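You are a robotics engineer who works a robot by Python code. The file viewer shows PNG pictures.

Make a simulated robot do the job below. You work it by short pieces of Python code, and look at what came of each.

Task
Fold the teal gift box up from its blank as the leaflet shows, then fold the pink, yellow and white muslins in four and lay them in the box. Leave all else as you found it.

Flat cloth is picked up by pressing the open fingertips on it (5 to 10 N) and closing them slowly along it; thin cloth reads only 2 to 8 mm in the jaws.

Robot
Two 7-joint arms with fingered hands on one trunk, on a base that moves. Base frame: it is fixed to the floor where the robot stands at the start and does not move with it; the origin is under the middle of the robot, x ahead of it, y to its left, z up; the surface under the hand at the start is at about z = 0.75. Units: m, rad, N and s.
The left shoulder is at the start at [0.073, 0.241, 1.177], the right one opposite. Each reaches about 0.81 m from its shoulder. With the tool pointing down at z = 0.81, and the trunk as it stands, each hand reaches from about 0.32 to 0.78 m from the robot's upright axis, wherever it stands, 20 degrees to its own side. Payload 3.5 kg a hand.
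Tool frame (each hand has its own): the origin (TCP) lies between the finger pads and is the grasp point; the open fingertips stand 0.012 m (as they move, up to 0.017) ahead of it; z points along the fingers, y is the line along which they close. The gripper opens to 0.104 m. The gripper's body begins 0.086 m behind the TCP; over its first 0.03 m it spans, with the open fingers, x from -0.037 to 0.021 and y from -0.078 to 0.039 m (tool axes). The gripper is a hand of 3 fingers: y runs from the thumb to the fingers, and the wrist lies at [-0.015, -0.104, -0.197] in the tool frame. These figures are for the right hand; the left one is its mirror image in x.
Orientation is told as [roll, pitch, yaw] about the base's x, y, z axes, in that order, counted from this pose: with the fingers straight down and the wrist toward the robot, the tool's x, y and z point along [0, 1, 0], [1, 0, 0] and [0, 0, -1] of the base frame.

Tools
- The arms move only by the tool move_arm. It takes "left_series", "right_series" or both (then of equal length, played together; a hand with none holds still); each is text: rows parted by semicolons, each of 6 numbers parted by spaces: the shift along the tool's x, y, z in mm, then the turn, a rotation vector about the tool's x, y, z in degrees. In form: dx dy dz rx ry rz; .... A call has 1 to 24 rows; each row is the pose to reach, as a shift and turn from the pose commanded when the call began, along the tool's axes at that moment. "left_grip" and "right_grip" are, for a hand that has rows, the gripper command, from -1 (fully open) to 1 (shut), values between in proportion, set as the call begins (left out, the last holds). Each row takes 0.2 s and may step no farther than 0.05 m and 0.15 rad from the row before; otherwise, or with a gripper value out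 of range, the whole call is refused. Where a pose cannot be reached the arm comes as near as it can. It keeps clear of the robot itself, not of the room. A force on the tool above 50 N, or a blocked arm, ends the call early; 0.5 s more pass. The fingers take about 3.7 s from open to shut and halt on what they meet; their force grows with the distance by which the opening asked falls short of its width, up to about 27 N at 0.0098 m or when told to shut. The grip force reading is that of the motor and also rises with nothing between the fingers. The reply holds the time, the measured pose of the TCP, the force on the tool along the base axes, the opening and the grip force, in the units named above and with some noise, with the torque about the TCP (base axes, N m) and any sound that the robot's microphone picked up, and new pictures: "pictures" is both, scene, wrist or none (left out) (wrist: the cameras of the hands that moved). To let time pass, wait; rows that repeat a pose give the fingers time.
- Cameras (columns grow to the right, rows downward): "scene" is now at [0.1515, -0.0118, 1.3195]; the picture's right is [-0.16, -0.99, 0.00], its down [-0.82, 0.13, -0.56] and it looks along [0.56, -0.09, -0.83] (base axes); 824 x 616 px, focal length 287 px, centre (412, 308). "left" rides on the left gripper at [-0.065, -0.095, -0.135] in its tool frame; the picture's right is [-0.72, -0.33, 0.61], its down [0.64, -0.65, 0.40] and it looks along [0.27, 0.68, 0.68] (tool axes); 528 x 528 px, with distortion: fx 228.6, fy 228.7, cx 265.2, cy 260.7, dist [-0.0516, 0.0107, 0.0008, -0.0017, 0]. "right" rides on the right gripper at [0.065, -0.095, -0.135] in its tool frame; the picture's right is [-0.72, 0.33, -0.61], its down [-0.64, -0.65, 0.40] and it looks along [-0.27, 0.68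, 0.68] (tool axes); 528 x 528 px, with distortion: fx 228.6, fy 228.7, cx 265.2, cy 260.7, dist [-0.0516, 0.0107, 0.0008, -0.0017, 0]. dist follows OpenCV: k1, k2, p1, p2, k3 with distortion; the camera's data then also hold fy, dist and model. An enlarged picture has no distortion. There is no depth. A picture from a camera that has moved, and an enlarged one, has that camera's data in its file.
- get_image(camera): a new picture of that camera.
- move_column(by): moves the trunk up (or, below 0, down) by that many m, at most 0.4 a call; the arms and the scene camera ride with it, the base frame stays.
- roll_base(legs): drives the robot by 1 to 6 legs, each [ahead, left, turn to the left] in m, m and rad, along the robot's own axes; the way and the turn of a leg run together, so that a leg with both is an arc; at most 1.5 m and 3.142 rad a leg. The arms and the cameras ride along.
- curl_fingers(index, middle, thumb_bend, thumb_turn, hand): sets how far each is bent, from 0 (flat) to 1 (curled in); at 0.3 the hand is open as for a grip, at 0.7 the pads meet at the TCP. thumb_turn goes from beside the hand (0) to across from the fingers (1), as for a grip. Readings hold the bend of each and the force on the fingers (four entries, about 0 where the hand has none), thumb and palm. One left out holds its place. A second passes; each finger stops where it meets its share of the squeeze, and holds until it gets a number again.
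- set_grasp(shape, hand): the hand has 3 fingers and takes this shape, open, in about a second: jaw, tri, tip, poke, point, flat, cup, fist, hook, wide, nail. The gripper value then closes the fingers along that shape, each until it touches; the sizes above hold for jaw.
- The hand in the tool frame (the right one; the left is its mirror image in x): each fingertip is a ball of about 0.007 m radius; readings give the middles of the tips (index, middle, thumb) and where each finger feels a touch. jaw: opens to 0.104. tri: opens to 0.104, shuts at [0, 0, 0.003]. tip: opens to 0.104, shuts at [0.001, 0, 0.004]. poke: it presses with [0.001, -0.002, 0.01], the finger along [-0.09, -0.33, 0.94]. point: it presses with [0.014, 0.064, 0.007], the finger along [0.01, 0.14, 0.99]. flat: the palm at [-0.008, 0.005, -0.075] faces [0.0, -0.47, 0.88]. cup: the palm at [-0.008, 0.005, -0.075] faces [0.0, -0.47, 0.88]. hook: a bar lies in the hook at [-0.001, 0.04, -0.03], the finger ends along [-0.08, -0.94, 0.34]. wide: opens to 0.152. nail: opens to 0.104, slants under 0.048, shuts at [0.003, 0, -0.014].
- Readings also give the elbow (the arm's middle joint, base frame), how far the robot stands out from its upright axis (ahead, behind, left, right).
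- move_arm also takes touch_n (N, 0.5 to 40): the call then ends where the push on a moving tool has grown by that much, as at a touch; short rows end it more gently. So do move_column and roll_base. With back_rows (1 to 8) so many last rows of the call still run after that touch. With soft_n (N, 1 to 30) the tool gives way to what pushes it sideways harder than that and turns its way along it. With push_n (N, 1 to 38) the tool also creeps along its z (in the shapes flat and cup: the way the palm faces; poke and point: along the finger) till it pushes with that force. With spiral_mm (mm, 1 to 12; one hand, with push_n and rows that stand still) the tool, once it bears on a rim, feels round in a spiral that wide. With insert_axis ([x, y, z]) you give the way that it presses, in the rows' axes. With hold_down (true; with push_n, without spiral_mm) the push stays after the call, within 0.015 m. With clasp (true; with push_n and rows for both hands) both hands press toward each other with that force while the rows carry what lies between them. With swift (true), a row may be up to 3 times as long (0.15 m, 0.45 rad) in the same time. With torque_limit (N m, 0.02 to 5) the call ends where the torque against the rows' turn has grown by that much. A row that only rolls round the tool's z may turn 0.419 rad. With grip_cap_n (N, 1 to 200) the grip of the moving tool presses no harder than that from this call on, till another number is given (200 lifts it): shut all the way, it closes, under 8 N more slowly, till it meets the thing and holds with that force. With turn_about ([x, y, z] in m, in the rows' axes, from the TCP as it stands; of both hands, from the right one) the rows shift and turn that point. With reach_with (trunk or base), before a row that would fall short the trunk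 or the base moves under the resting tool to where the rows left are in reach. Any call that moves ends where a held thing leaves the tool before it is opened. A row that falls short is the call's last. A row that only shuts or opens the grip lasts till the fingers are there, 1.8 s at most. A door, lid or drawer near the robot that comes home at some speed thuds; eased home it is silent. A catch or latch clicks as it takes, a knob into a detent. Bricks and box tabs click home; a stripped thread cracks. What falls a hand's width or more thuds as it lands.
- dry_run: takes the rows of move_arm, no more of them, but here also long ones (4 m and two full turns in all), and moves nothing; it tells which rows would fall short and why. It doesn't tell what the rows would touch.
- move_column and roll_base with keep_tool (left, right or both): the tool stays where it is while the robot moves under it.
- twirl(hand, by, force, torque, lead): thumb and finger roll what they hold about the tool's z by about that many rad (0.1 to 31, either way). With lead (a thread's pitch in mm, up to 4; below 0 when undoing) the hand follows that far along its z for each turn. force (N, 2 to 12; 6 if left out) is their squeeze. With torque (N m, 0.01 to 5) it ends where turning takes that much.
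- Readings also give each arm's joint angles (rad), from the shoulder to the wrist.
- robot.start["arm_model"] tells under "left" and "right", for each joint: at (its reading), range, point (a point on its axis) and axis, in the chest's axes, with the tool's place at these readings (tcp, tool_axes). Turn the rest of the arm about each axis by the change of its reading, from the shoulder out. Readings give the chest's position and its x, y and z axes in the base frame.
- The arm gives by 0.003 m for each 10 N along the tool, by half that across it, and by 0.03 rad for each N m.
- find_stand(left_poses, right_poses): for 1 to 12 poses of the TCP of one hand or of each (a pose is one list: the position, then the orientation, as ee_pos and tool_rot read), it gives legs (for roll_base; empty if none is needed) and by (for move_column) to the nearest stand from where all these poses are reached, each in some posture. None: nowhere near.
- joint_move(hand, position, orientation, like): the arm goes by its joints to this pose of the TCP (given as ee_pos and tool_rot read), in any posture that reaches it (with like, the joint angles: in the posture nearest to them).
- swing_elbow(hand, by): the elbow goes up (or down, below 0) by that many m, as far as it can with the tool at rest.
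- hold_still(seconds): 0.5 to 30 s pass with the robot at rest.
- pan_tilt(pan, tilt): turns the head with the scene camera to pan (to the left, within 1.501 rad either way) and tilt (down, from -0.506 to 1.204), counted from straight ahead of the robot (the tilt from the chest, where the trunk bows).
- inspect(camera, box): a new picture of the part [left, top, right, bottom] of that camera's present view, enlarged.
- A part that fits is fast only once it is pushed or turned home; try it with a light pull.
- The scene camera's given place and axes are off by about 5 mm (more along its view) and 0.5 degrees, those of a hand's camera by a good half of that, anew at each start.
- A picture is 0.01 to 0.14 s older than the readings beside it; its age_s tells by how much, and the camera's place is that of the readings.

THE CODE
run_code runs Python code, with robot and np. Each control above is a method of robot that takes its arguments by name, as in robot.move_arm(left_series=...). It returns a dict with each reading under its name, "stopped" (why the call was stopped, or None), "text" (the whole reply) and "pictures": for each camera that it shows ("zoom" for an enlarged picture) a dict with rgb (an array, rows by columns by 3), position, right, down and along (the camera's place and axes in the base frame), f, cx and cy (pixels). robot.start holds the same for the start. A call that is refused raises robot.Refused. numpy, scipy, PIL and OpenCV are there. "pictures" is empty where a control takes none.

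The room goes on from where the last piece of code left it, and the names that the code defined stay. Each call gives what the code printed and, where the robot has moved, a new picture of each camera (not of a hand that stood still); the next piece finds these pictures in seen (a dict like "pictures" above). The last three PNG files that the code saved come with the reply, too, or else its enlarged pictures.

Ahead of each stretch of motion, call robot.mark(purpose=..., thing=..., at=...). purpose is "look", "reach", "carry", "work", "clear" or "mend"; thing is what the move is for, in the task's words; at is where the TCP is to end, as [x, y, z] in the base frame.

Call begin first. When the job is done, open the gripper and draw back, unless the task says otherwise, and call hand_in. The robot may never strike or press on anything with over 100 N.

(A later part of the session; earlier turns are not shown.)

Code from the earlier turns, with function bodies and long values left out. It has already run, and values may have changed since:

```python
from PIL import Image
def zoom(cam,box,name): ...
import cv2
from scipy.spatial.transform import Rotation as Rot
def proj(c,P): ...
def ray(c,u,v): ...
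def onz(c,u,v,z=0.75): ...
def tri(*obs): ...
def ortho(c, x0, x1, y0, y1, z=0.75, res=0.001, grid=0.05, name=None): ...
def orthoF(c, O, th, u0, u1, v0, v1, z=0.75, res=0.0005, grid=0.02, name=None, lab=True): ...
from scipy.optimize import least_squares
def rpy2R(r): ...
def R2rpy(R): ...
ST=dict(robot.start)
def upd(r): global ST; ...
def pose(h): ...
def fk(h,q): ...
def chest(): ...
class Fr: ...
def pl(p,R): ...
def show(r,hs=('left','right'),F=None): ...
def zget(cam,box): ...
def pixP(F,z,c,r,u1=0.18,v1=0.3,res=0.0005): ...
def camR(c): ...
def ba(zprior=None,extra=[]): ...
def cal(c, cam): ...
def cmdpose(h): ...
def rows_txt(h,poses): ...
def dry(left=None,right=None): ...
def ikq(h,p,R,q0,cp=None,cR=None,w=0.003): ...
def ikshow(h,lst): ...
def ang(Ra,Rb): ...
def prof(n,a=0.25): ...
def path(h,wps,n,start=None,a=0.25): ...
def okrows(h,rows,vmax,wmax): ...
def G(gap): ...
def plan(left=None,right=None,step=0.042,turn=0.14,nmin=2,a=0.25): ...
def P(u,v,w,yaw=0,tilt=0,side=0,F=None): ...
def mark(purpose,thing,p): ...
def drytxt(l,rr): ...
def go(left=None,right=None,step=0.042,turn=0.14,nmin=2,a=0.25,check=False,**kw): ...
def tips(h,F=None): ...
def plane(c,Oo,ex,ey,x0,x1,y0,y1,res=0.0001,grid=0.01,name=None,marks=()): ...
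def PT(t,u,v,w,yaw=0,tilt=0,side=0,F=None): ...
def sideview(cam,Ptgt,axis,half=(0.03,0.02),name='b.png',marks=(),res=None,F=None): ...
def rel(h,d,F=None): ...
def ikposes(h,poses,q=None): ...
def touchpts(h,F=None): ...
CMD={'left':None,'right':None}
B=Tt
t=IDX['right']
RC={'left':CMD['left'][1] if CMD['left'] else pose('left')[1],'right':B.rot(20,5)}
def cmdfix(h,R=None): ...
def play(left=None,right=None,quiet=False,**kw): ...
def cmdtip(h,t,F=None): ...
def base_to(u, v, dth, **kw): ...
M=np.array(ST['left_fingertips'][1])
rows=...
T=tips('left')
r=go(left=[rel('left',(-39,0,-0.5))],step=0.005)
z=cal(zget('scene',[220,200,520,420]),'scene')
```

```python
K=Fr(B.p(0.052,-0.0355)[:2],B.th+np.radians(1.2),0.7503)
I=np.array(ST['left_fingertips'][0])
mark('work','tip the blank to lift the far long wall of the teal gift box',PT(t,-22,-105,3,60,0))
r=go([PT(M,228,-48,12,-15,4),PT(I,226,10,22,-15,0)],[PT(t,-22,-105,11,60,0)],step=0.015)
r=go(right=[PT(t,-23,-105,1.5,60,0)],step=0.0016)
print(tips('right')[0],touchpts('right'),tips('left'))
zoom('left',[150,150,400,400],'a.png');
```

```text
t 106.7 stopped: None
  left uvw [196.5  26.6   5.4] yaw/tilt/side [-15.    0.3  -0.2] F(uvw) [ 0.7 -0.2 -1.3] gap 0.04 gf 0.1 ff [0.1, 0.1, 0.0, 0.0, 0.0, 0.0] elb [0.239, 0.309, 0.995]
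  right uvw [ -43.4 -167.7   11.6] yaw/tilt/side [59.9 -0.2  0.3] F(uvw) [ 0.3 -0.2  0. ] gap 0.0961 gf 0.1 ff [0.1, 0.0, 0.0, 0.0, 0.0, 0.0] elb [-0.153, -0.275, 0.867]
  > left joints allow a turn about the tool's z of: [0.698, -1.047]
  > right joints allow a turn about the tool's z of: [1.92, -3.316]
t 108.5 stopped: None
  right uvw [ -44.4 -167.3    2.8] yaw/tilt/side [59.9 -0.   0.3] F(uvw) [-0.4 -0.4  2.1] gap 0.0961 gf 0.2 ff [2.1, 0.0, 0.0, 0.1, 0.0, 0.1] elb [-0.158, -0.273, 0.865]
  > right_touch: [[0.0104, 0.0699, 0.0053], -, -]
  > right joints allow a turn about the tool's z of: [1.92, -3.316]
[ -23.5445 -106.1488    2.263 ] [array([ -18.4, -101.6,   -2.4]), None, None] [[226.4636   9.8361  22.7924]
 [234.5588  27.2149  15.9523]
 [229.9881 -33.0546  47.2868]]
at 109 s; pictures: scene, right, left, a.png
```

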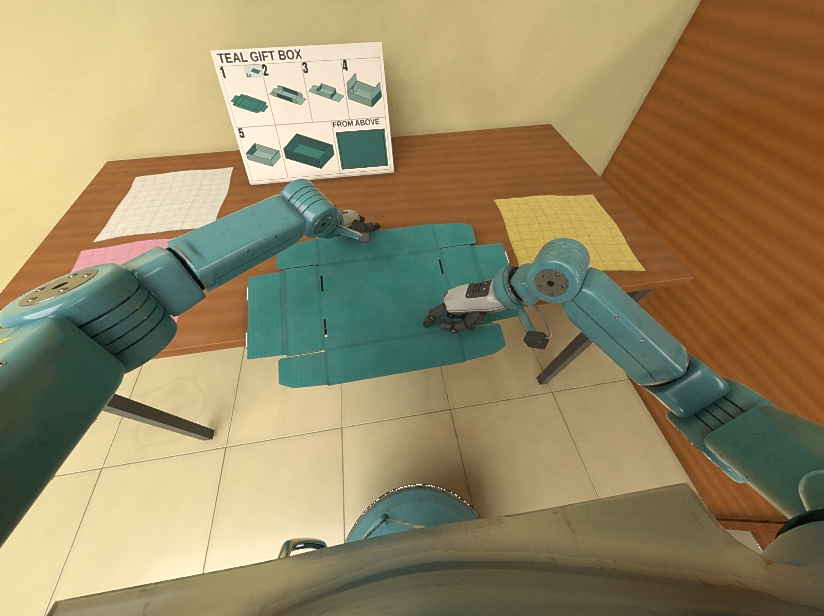

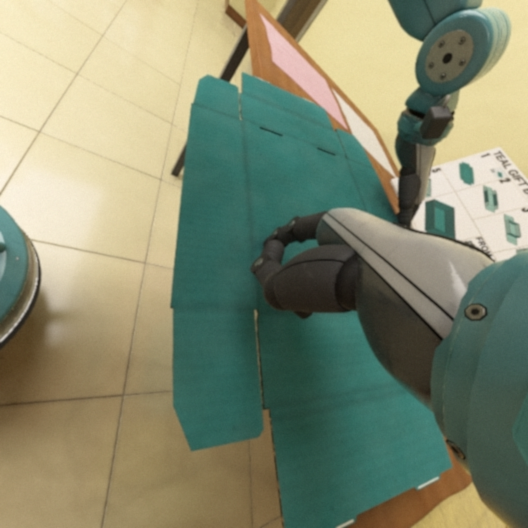

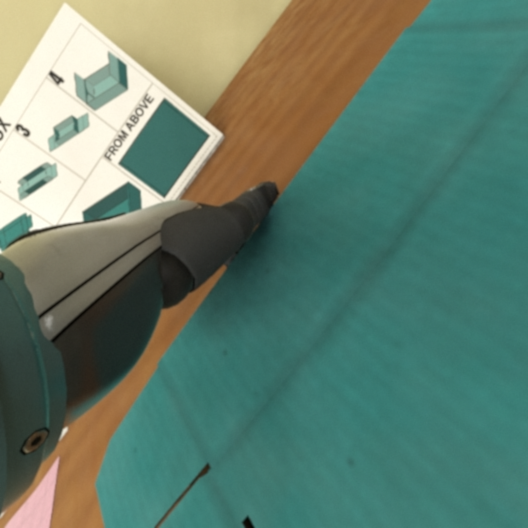

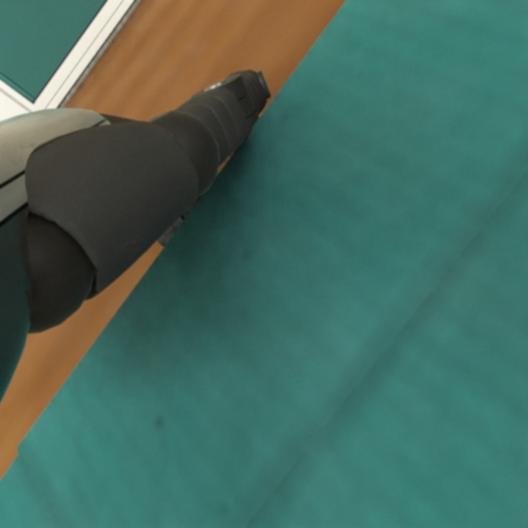

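```python
zs=cal(zoom('scene',[400,205,500,280],'a.png'),'scene')
zs2=cal(zoom('scene',[260,220,360,295],'b.png'),'scene')
cl=cal(robot.get_image(camera='left')['pictures']['left'],'left')
# edge points from the left camera, cut with the tipped blank model
def tipped(a,uk,vk,w=3):
    p=B.inv(K.p(uk/1000,vk/1000,0));u=p[0]
    return B.p(u*np.cos(a)-w/1000*np.sin(a),p[1],u*np.sin(a)+w/1000*np.cos(a))
for a in(9,10,11,12,13,14):
    A=np.radians(a)
    print(a,proj(zs,tipped(A,159.5,-130.2)).round(0),proj(zs2,tipped(A,159.5,130.2)).round(0),proj(cl,tipped(A,159.5,130.2)).round(0),proj(cl,tipped(A,159.5,-130.2)).round(0),(B.inv(tipped(A,159.5,45))*1000).round(1))
```

```text
9 [263. 194.] [487. 190.] [178. 362.] [406.  57.] [207.5  12.8  35.9]
10 [264. 186.] [484. 181.] [174. 362.] [406.  51.] [206.8  12.8  39.5]
11 [265. 177.] [480. 173.] [170. 362.] [406.  45.] [206.1  12.8  43.1]
12 [266. 169.] [476. 165.] [166. 362.] [406.  38.] [205.3  12.8  46.7]
13 [268. 160.] [473. 158.] [161. 363.] [406.  32.] [204.5  12.8  50.3]
14 [269. 152.] [469. 150.] [156. 363.] [406.  25.] [203.5  12.8  53.8]
at 109 s; pictures: a.png, b.png
```

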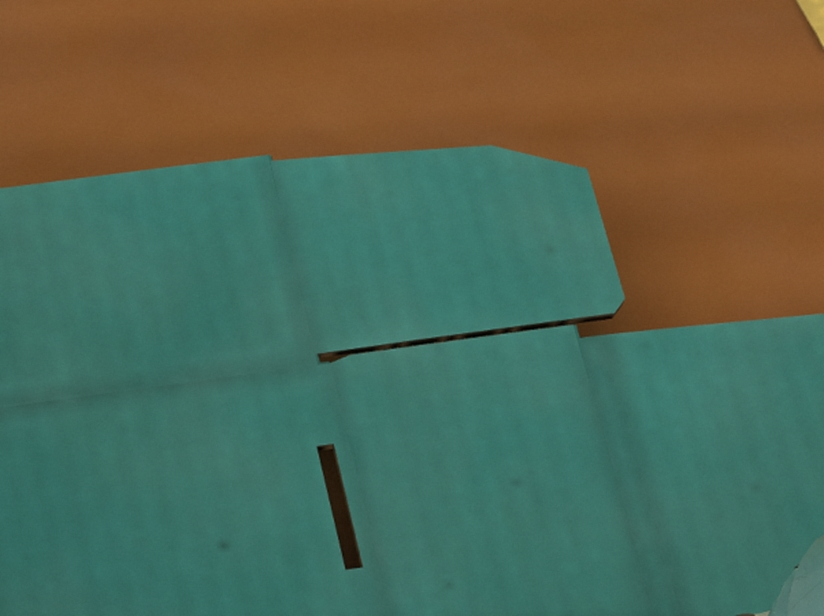

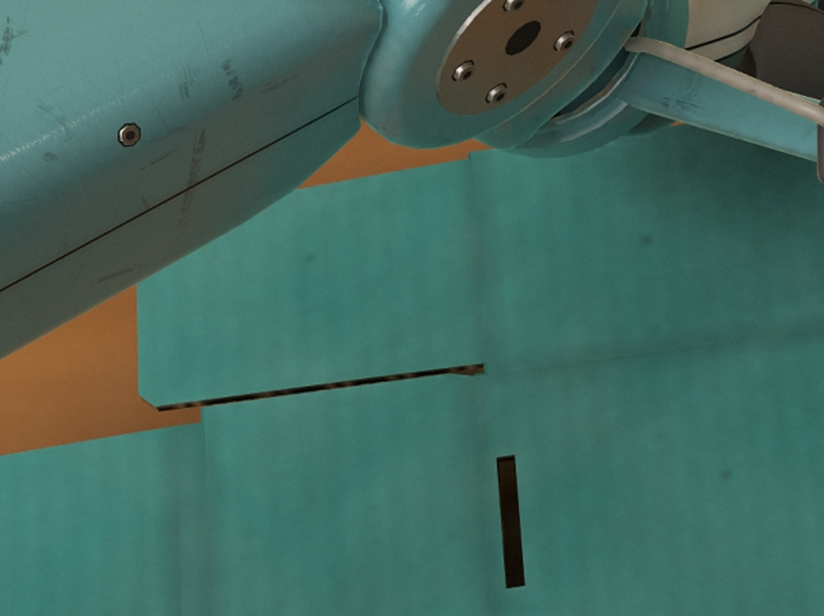

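```python
mark('work','far long wall of the teal gift box',PT(I,186,10,38,-8,0,-10))
r=go(left=[PT(I,214,10,35,-10,0,-8),PT(I,196,10,36,-8,0,-10),PT(I,186,10,37.5,-8,0,-10)],step=0.009,turn=0.07)
print(tips('left'),touchpts('left'))
r=go(right=[PT(t,-21,-105,14,60,0),PT(t,10,-107,26,62,0),PT(t,42,-110,24,65,0)],step=0.014)
zoom('left',[150,150,400,400],'a.png');
print(tips('left'),touchpts('left'))
```

```text
t 111.5 stopped: None
  left uvw [153.9  20.2  20. ] yaw/tilt/side [-8.2  0.1 -9.9] F(uvw) [ 0.8  0.7 -1.4] gap 0.04 gf 0.1 ff [0.3, 0.0, 0.0, 0.0, 0.1, 0.0] elb [0.24, 0.356, 0.982]
  > left_touch: [[-0.0115, 0.0479, -0.0381], -, -]
  > right_touch: [[0.01, 0.0684, 0.0059], -, -]
  > left joints allow a turn about the tool's z of: [1.222, -1.396]
[[186.2948  10.0891  38.1607]
 [192.0693  26.8846  28.2154]
 [195.5766 -27.4293  69.1159]] [array([200.6,   8.6,  59.6]), None, None]
t 113.7 stopped: None
  right uvw [  26.2 -174.2   24. ] yaw/tilt/side [64.7 -0.4  0.5] F(uvw) [0.1 0.6 0.4] gap 0.0961 gf 0.1 ff [0.0, 0.0, 0.1, 0.1, 0.0, 0.0] elb [-0.095, -0.273, 0.886]
  > right joints allow a turn about the tool's z of: [2.269, -2.793]
[[186.3512   9.8682  38.0607]
 [192.1425  26.6578  28.1154]
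 [195.5954 -27.6595  69.0159]] []
at 114 s; pictures: scene, right, left, a.png
```

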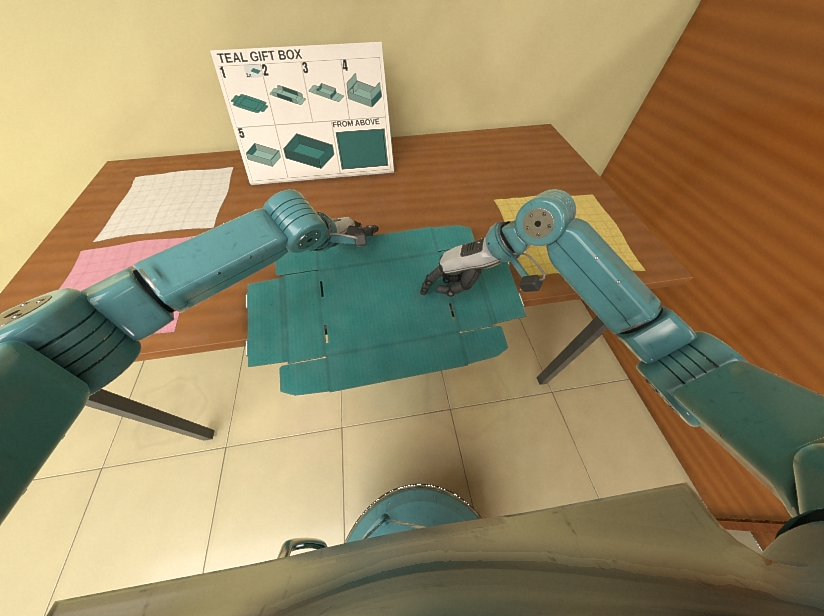

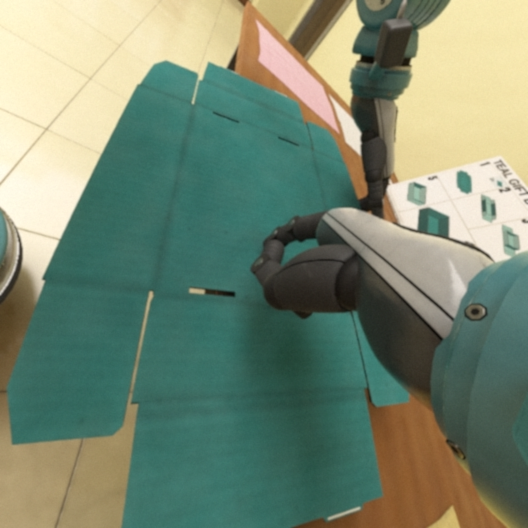

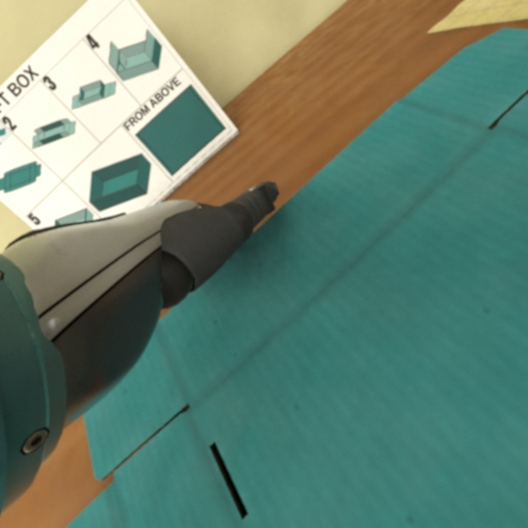

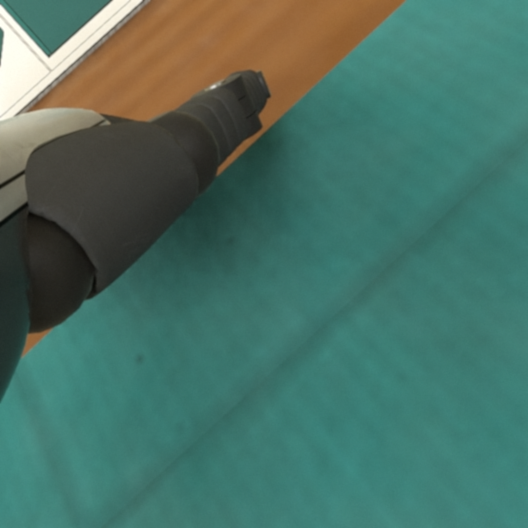

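```python
UC,VC,VE,TB=91.0,133.0,130.5,3.0
def Tr(R=np.eye(3),p=(0,0,0)):
    T=np.eye(4);T[:3,:3]=R;T[:3,3]=p;return T
def hinge(axis,pt,deg):
    R=Rot.from_rotvec(np.array(axis,float)*np.radians(deg)).as_matrix();pt=np.array(pt,float);return Tr(R,pt-R@pt)
# signs: su=+1 far, -1 near ; sv=+1 left, -1 right
def panels(q):
    g=lambda k:q.get(k,0.)
    T0=Tr(Rot.from_euler('ZYX',[g('th'),-g('pitch'),g('roll')],degrees=True).as_matrix(),(g('u'),g('v'),g('w')))
    out={'floor':T0}
    for su,n in((1,'F'),(-1,'N')):
        out[n]=T0@hinge((0,-su,0),(su*UC,0,1.5),g(n))
        for sv,m in((1,'L'),(-1,'R')):
            out[n+m]=out[n]@hinge((sv,0,0),(0,sv*(VE-1.5),1.5),g(n+m))
    for sv,m in((1,'L'),(-1,'R')):
        out[m]=T0@hinge((sv,0,0),(0,sv*VC,1.5),g(m))
        out[m+'b']=out[m]@hinge((sv,0,0),(0,sv*202.5,1.5),g(m+'b'))
        out[m+'i']=out[m+'b']@hinge((sv,0,0),(0,sv*209,1.5),g(m+'i'))
    return out
def outl(name):
    su=1 if 'F' in name else -1;sv=1 if 'L' in name else -1
    if name=='floor': return [[(-UC,-VC),(-UC,VC),(UC,VC),(UC,-VC)]]+[[(a*31,b*124.6),(a*66.5,b*124.6),(a*66.5,b*129),(a*31,b*129)] for a in(1,-1) for b in(1,-1)]
    if name in('F','N'): return [[(su*UC,-VE),(su*159.5,-VE),(su*159.5,VE),(su*UC,VE)]]
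    if name in('FL','FR','NL','NR'): return [[(su*a,sv*b) for a,b in((95,VE),(157.5,VE),(153,194),(141.5,217),(98,217),(95,213))]]
    if name in('L','R'): return [[(-93,sv*VC),(-93,sv*202.5),(93,sv*202.5),(93,sv*VC)]]
    if name[1]=='b': return [[(-89,sv*202.5),(-89,sv*209),(89,sv*209),(89,sv*202.5)]]
    return [[(a,sv*b) for a,b in((-89,209),(-86,274),(-65,274),(-64,277),(-33,277),(-32,274),(32,274),(33,277),(64,277),(65,274),(86,274),(89,209))]]
def mp(q,name,u,v,w=3.0,PN=None):
    T=(PN or panels(q))[name];x=(T@np.array([u,v,w,1]))[:3];return B.p(*(x/1000))
def overlay(c,q,name,skip=()):
    im=np.ascontiguousarray(c['rgb']).copy();PN=panels(q)
    for k in PN:
        if k in skip: continue
        for poly in outl(k):
            pts=[]
            for i in range(len(poly)):
                a,b=np.array(poly[i]),np.array(poly[(i+1)%len(poly)])
                pts+=[mp(q,k,*(a+(b-a)*s),PN=PN) for s in np.linspace(0,1,6)]
            uv=proj(c,np.array(pts))
            if np.isfinite(uv).all() and np.abs(uv).max()<1e4: cv2.polylines(im,[np.round(uv*16).astype(np.int32)],True,(255,255,0),1,cv2.LINE_AA,4)
    Image.fromarray(im).save(name)
def fitq(q,free,obs):
    def res(x):
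        qq=dict(q,**dict(zip(free,x)));PN=panels(qq);o=[]
        for c,(n,u,v,w),px in obs:
            Pw=mp(qq,n,u,v,w,PN);o+=list((proj(c,Pw)-px)/c['f']*np.linalg.norm(Pw-c['position'])*1000)
        return o
    s=least_squares(res,[q.get(k,0.) for k in free]);print('res mm',np.round(s.fun,1))
    return dict(q,**{k:round(float(x),2) for k,x in zip(free,s.x)})
Q=dict(u=42,v=-35.5,w=9,th=1.2,pitch=12)
zs=cal(zget('scene',[235,205,535,430]),'scene');overlay(zs,Q,'a.png')
cl=cal(robot.get_image(camera='left')['pictures']['left'],'left');overlay(cl,Q,'b.png')
cr=cal(robot.get_image(camera='right')['pictures']['right'],'right');overlay(cr,Q,'c.png')
```

```text
at 114 s; pictures: a.png, b.png, c.png
```

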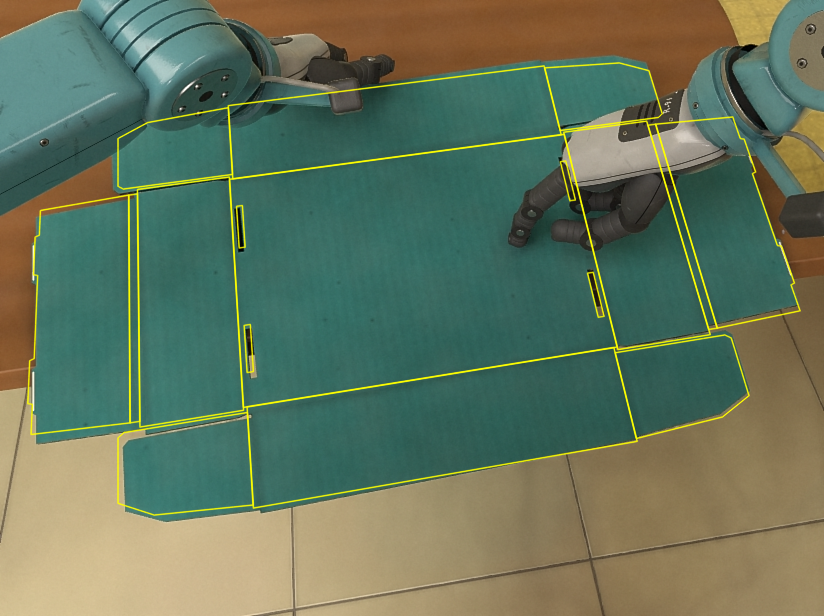

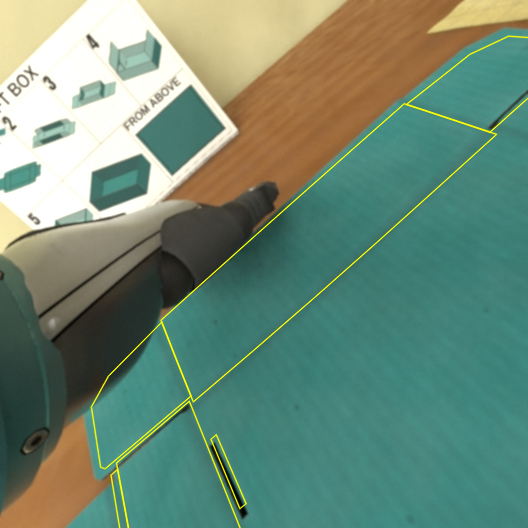

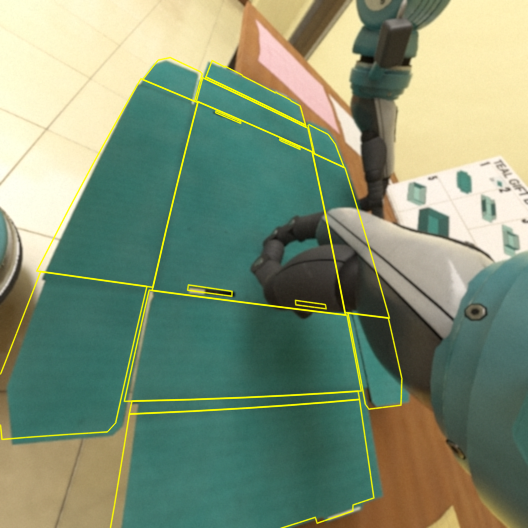

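```python
mark('work','far long wall of the teal gift box',PT(I,173,10,39,-8,0,-10))
Rr=[PT(t,43,-110,w,65,0) for w in(21,18,15.5,13,10.5,8,5.5,3,1,0.5)]
Ll=[PT(I,u,10,w,-8,0,-10) for u,w in((186,37.5),(186,37.5),(185,37.5),(183,37.5),(180,38),(177,38.5),(175,39),(174,39),(173.5,39),(173.5,39))]
r=play(Ll,Rr)
print(tips('left'),touchpts('left'),touchpts('right'))
Q=dict(u=41,v=-36.5,w=0,th=2.3,F=50)
zs=cal(zget('scene',[235,205,535,430]),'scene');overlay(zs,Q,'a.png')
```

```text
t 116.2 stopped: None
  left uvw [142.8  21.6  21.1] yaw/tilt/side [-7.6 -0.4 -9.8] F(uvw) [ 9.2  1.5 -4.7] gap 0.04 gf 0.0 ff [9.4, 0.0, 0.0, 0.0, 0.0, 0.0] elb [0.24, 0.362, 0.98]
  right uvw [  27.9 -173.2   10.7] yaw/tilt/side [65.3  2.5  0.5] F(uvw) [-5.  -5.9 18.9] gap 0.0961 gf 0.0 ff [19.0, 0.0, 0.0, 0.0, 0.0, 0.0] elb [-0.104, -0.271, 0.88]
  > left_touch: [[-0.0113, 0.0453, -0.0265], -, -]
  > right_touch: [[0.0105, 0.0689, 0.0037], -, -]
  > left joints allow a turn about the tool's z of: [1.396, -1.396]
  > right joints allow a turn about the tool's z of: [2.269, -2.618]
[[176.8721  11.771   38.1974]
 [180.9696  28.6692  29.0081]
 [185.427  -25.7321  69.6994]] [array([187.1,   9. ,  48.8]), None, None] [array([  47.1, -106.2,   10.1]), None, None]
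at 116 s; pictures: scene, right, left, a.png
```

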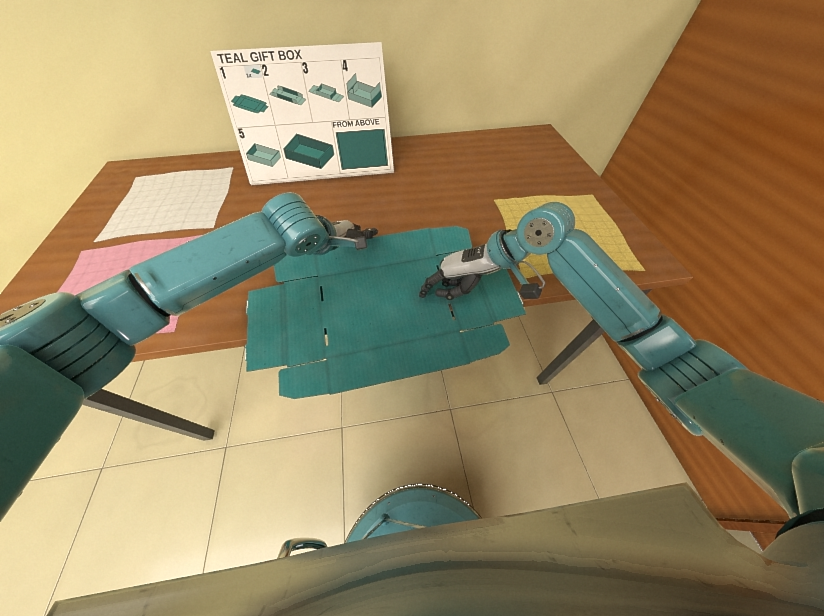

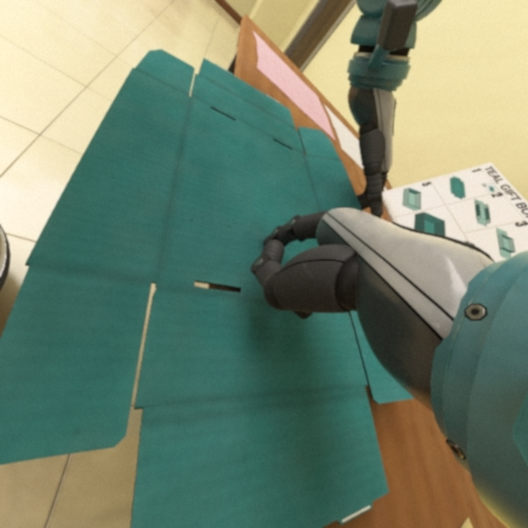

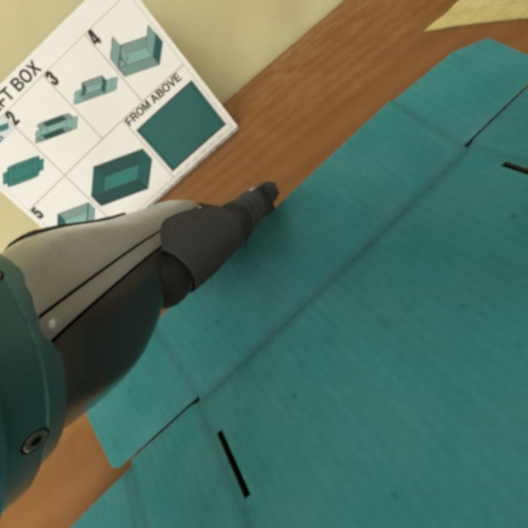

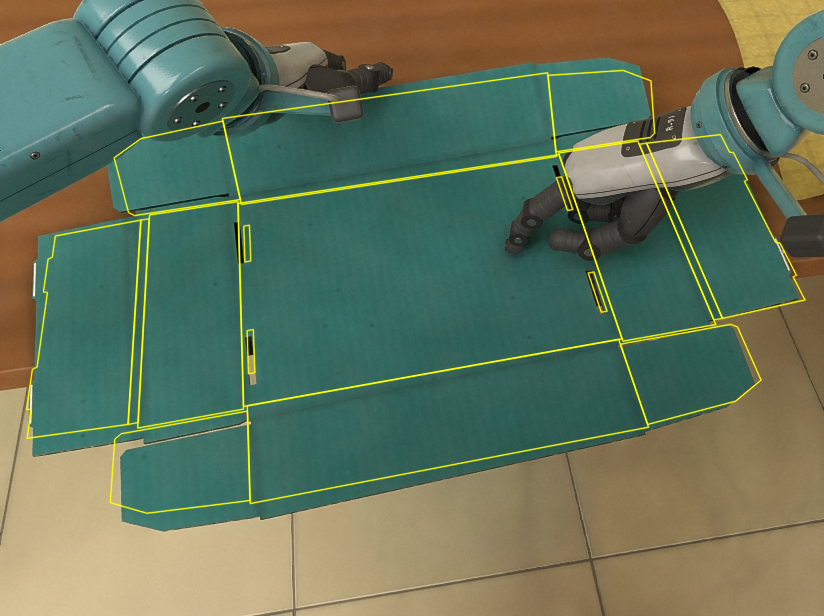

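```python
Image.fromarray(zs['rgb']).save('a.png')
cl=cal(zget('left',[60,20,528,528]),'left');Image.fromarray(cl['rgb']).save('b.png')
cr=cal(robot.get_image(camera='right')['pictures']['right'],'right')
r=upd(robot.hold_still(seconds=0.5));show(r)
```

```text
t 116.8 stopped: None
  left uvw [143.1  21.1  20.9] yaw/tilt/side [-7.6 -0.4 -9.8] F(uvw) [ 9.   1.3 -4.9] gap 0.04 gf 0.0 ff [8.6, 0.0, 0.0, 0.1, 0.0, 0.0] elb [0.24, 0.362, 0.98]
  right uvw [  27.9 -173.2   10.9] yaw/tilt/side [65.3  2.5  0.4] F(uvw) [-4.9 -5.7 19.1] gap 0.0 gf 0.1 ff [19.3, 0.0, 0.0, 0.0, 0.1, 0.0] elb [-0.104, -0.271, 0.88]
  > left_mean force: [8.9, -1.96, -4.69]
  > left_touch: [[-0.0093, 0.0313, -0.0215], -, -]
  > right_mean force: [-6.54, -4.09, 19.06]
  > right_touch: [[0.0108, 0.0692, 0.005], -, -]
at 117 s; pictures: scene, right, a.png, b.png
```

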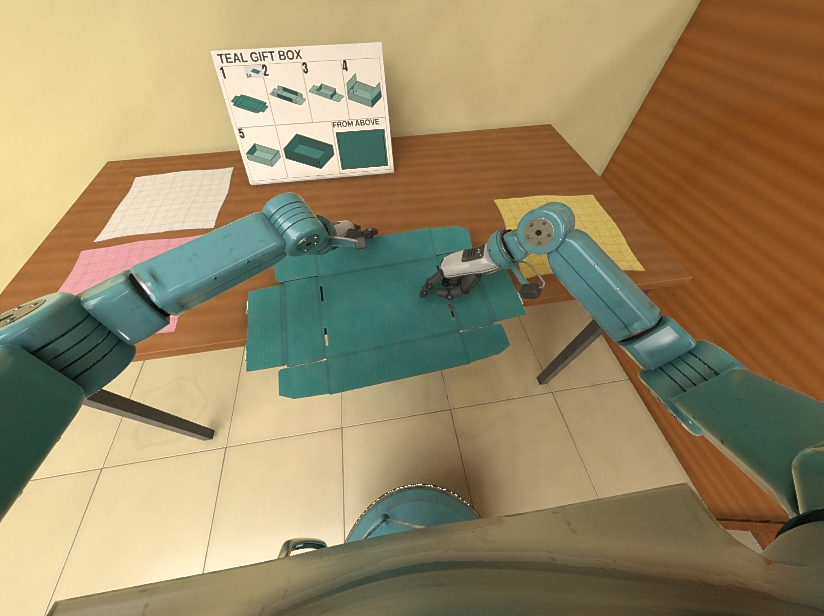

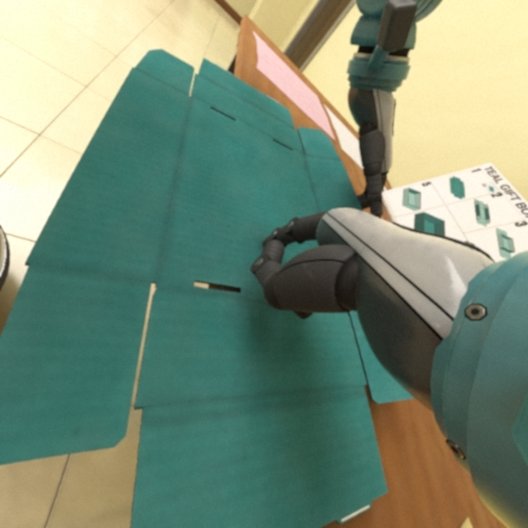

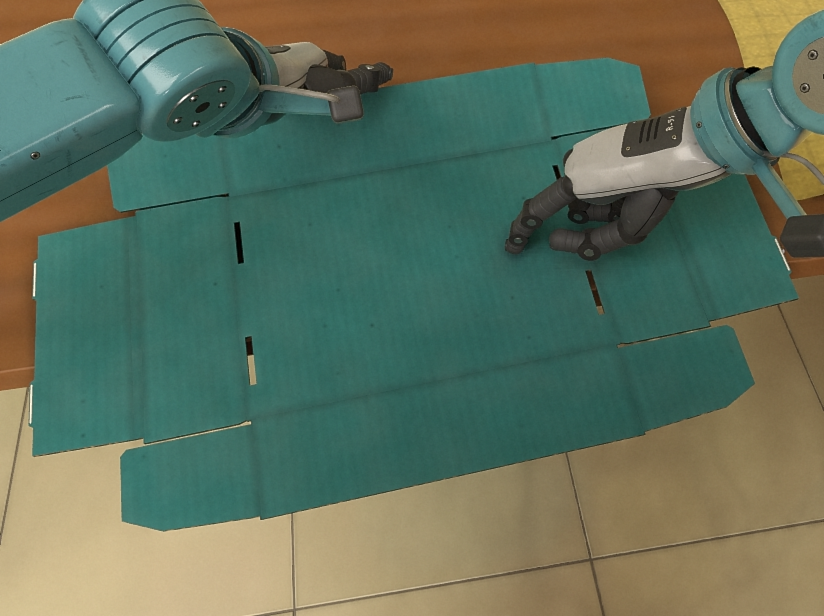

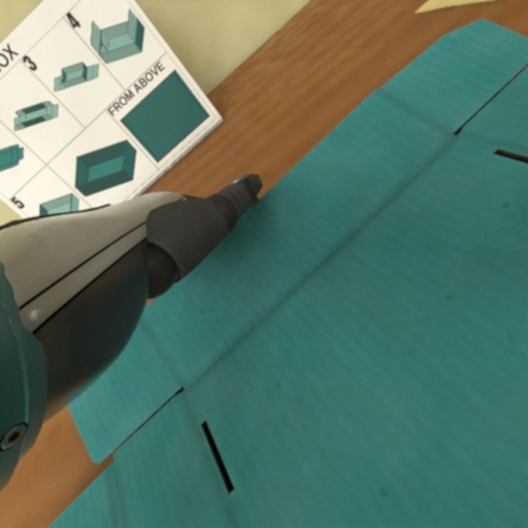

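```python
obs=[(zs,('N',-159.5,130.5,3),(260,518)),(zs,('N',-159.5,-130.5,3),(645,433)),(zs,('floor',48.7,126.8,3),(239,242.5)),(zs,('floor',-48.7,126.8,3),(251,360)),(zs,('floor',-48.7,-126.8,3),(596,292)),
(zs,('F',159.5,-130.5,3),(536,63)),(cl,('F',159.5,-130.5,3),(380,87)),(cl,('floor',48.7,126.8,3),(217.5,457)),(cr,('floor',-48.7,-126.8,3),(217.5,287)),(cr,('floor',-48.7,126.8,3),(223,113)),(cr,('floor',48.7,126.8,3),(283,144)),(cr,('N',-159.5,-130.5,3),(26,264))]
Q=fitq(dict(u=38,v=-36,w=6,th=3,pitch=8,F=20),['u','v','w','th','pitch','roll','F','N'],obs);print(Q)
overlay(zs,Q,'a.png');overlay(cl,Q,'b.png')
for nm,pt in(('F',(UC,45,1.5)),('F',(159.5,45,1.5))): print((B.inv(mp(Q,nm,*pt))*1000).round(1))
```

```text
res mm [-0.   0.3  0.5  0.2 -0.4 -0.4 -0.6 -0.4 -1.   0.2 -0.9 -0.1 -0.4 -0.3 -1.2 -1.4 -0.2  0.9 -0.3 -0.5 -1.2  0.3 -1.4  0.7]
{'u': 38.6, 'v': -34.31, 'w': 3.79, 'th': 3.94, 'pitch': 7.51, 'F': 23.33, 'roll': 0.32, 'N': 0.18}
[125.3  16.8  17.4]
[184.   20.6  52.5]
at 117 s; pictures: a.png, b.png
```

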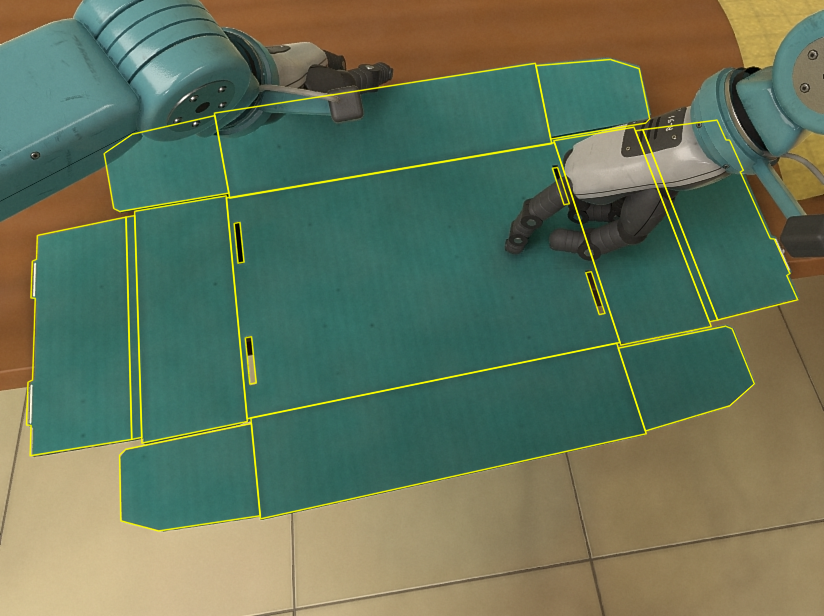

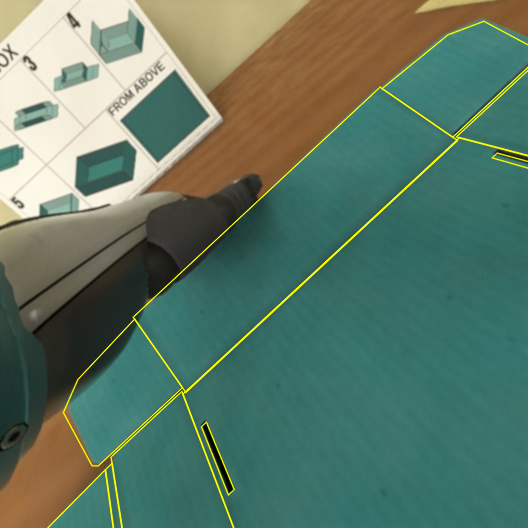

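```python
def hookarc(uc,v,phi,r=57,off=8,**k):
    a=np.radians(phi);return PT(I,uc+r*np.cos(a)+off*np.sin(a),v,1.5+r*np.sin(a)-off*np.cos(a),k.get('yaw',-8),k.get('tilt',0),k.get('side',-10))
for (hu,hv,yw) in((55,-25,60),(55,-35,60),(55,-45,60),(45,-25,70),(45,-35,70)):
    Ls=[hookarc(127,10,a) for a in(45,45,70,90,110,125,135)]
    Rs=[PT(t,hu,hv,25,yw,0)]+[PT(t,hu,hv,6,yw,0)]*6
    print(hu,hv,yw,drytxt(Ls,Rs).split('\n')[0])
```

```text
55 -25 60 every row is in reach
55 -35 60 every row is in reach
55 -45 60 every row is in reach
45 -25 70 every row is in reach
45 -35 70 every row is in reach
at 117 s; pictures: scene
```

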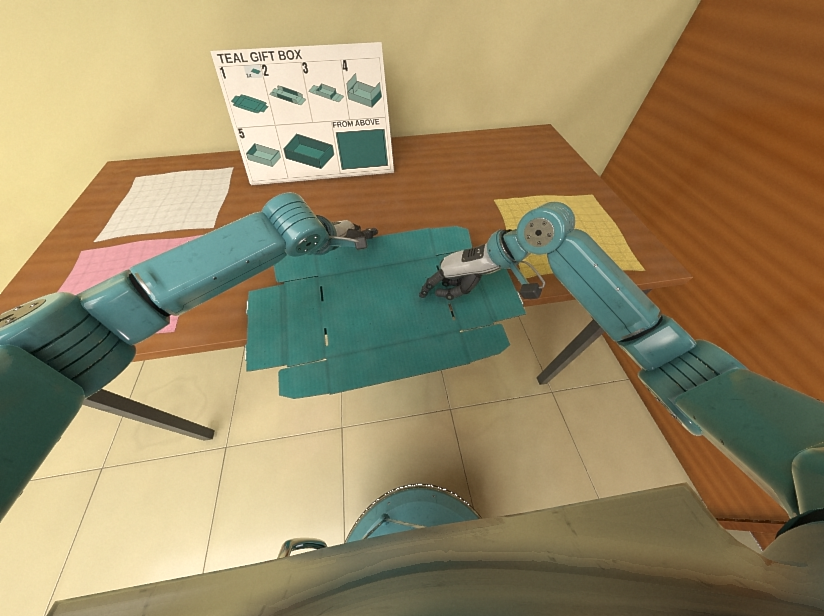

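```python
WR={'right':np.array([-0.015,-0.104,-0.197]),'left':np.array([0.015,-0.104,-0.197])}
def comp(h,tip,pose_,Fuvw,k=1.0,F=None):
    # shift the command so that the tip stays put while the world pushes it with Fuvw
    p,R=pose_;f=R.T@((F or B).R@np.array(Fuvw,float));r=tip-WR[h]
    d=0.03*np.cross(np.cross(r,f),r)+np.array([.00015,.00015,.0003])*f
    return (p-k*R@d,R)
mark('mend','hold down the floor of the teal gift box',PT(t,56,-32,8,60,0))
Rr=[PT(t,43,-110,w,65,0) for w in(4,9,15,22,29)]
Ll=[PT(I,u,10,w,-8,0,-10) for u,w in((175,39),(177,38.5),(179,38),(181,38),(181,38))]
Rr+=path('right',[PT(t,50,-70,34,62,0),PT(t,56,-32,26,60,0)],6,start=Rr[-1]);Ll+=[Ll[-1]]*6
print(drytxt(Ll,Rr).split('\n')[0])
r=play(Ll,Rr)
print(tips('left'),touchpts('left'),touchpts('right'))
zs=cal(zget('scene',[235,205,535,430]),'scene');overlay(zs,Q,'a.png')
cl=cal(zget('left',[60,20,528,528]),'left');overlay(cl,Q,'b.png')
```

```text
every row is in reach
t 119.4 stopped: None
  left uvw [148.6  20.   20.8] yaw/tilt/side [-8.  -0.1 -9.9] F(uvw) [ 0.4  0.3 -2. ] gap 0.04 gf 0.1 ff [0.0, 0.0, 0.0, 0.1, 0.1, 0.1] elb [0.24, 0.359, 0.98]
  right uvw [ 34.6 -94.5  26. ] yaw/tilt/side [59.9 -0.3 -0. ] F(uvw) [-0.2  0.2  0.6] gap 0.0961 gf 0.0 ff [0.1, 0.1, 0.0, 0.0, 0.0, 0.0] elb [-0.054, -0.232, 0.878]
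  > left joints allow a turn about the tool's z of: [1.396, -1.396]
  > right joints allow a turn about the tool's z of: [1.92, -2.618]
[[180.6918  10.2309  39.714 ]
 [186.7325  26.8461  28.8682]
 [190.619  -27.476   69.7235]] [] []
at 119 s; pictures: scene, right, left, a.png, b.png
```

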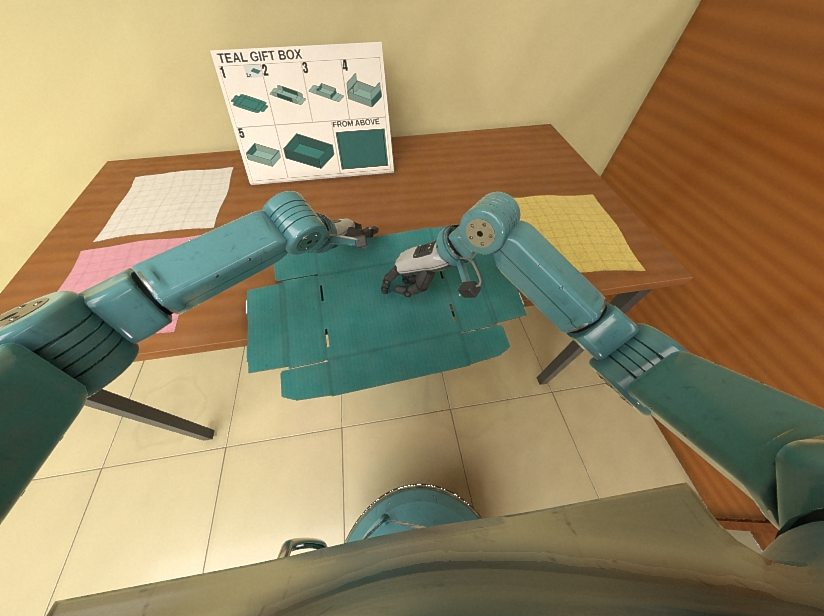

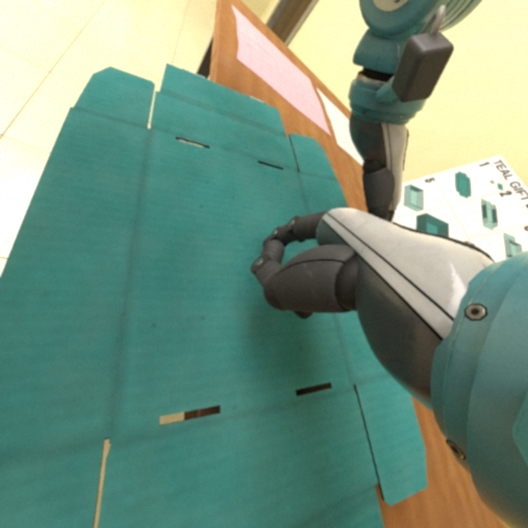

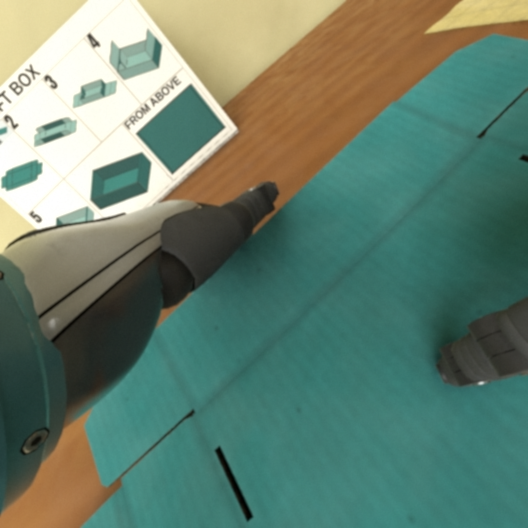

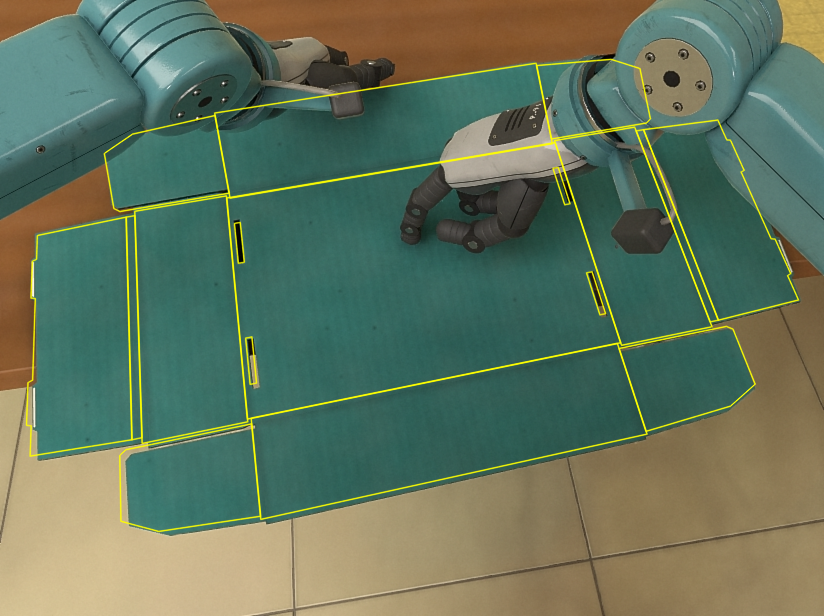

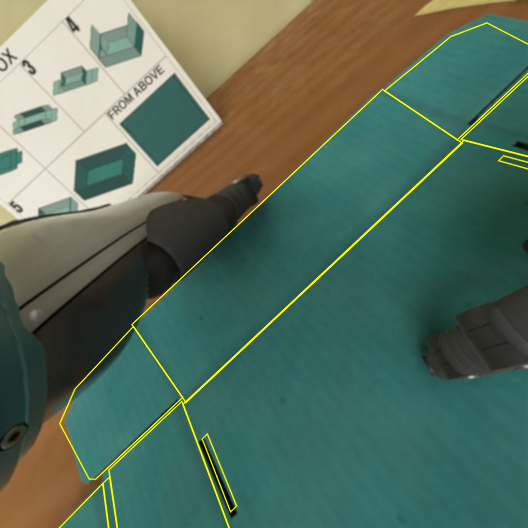

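```python
mark('work','far long wall of the teal gift box',PT(I,171,10,38,-8,0,-10))
ws=[22,18.5,14,9,4,0,-3,-6,-9,-11.5,-13]
Rr=[PT(t,56-2.1*s,-32-8.3*s,w,60,0) for w in ws for s in [np.clip((18-w)/18,0,1)]]
Ll=[PT(I,u,10,w,-8,0,-10) for u,w in((181,38),(181,38),(181,38),(180.5,38),(180,38),(179,38),(177.5,38),(175.5,38),(173,38),(170.5,38),(169.5,38))]
r=play(Ll,Rr)
print(tips('left'),touchpts('left'),touchpts('right'))
Q=dict(u=38,v=-35,w=0,th=4,F=45)
zs=cal(zget('scene',[235,205,535,430]),'scene');overlay(zs,Q,'a.png')
cl=cal(zget('left',[60,20,528,528]),'left');overlay(cl,Q,'b.png')
```

```text
t 122.1 stopped: None
  left uvw [137.6  19.7  19.1] yaw/tilt/side [-8.  -0.4 -9.8] F(uvw) [ 5.2 -0.4 -6. ] gap 0.04 gf 0.1 ff [6.1, 0.0, 0.0, 0.0, 0.0, 0.0] elb [0.241, 0.365, 0.981]
  right uvw [ 35.3 -98.1   1. ] yaw/tilt/side [60.1  3.5  0.3] F(uvw) [-0.3  2.1 21.4] gap 0.0 gf 0.0 ff [21.3, 0.0, 0.0, 0.0, 0.1, 0.0] elb [-0.074, -0.234, 0.866]
  > left_touch: [[-0.0096, 0.03, -0.02], -, -]
  > right_touch: [[0.0163, 0.0698, 0.0028], -, -]
  > left joints allow a turn about the tool's z of: [1.396, -1.571]
  > right joints allow a turn about the tool's z of: [2.094, -1.92]
[[170.0474   9.2464  36.1122]
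 [175.7368  26.5405  27.0081]
 [179.8134 -27.8906  67.6994]] [array([166.6,   9.5,  40.2]), None, None] [array([ 56. , -29.4,   2.5]), None, None]
at 122 s; pictures: scene, right, left, a.png, b.png
```

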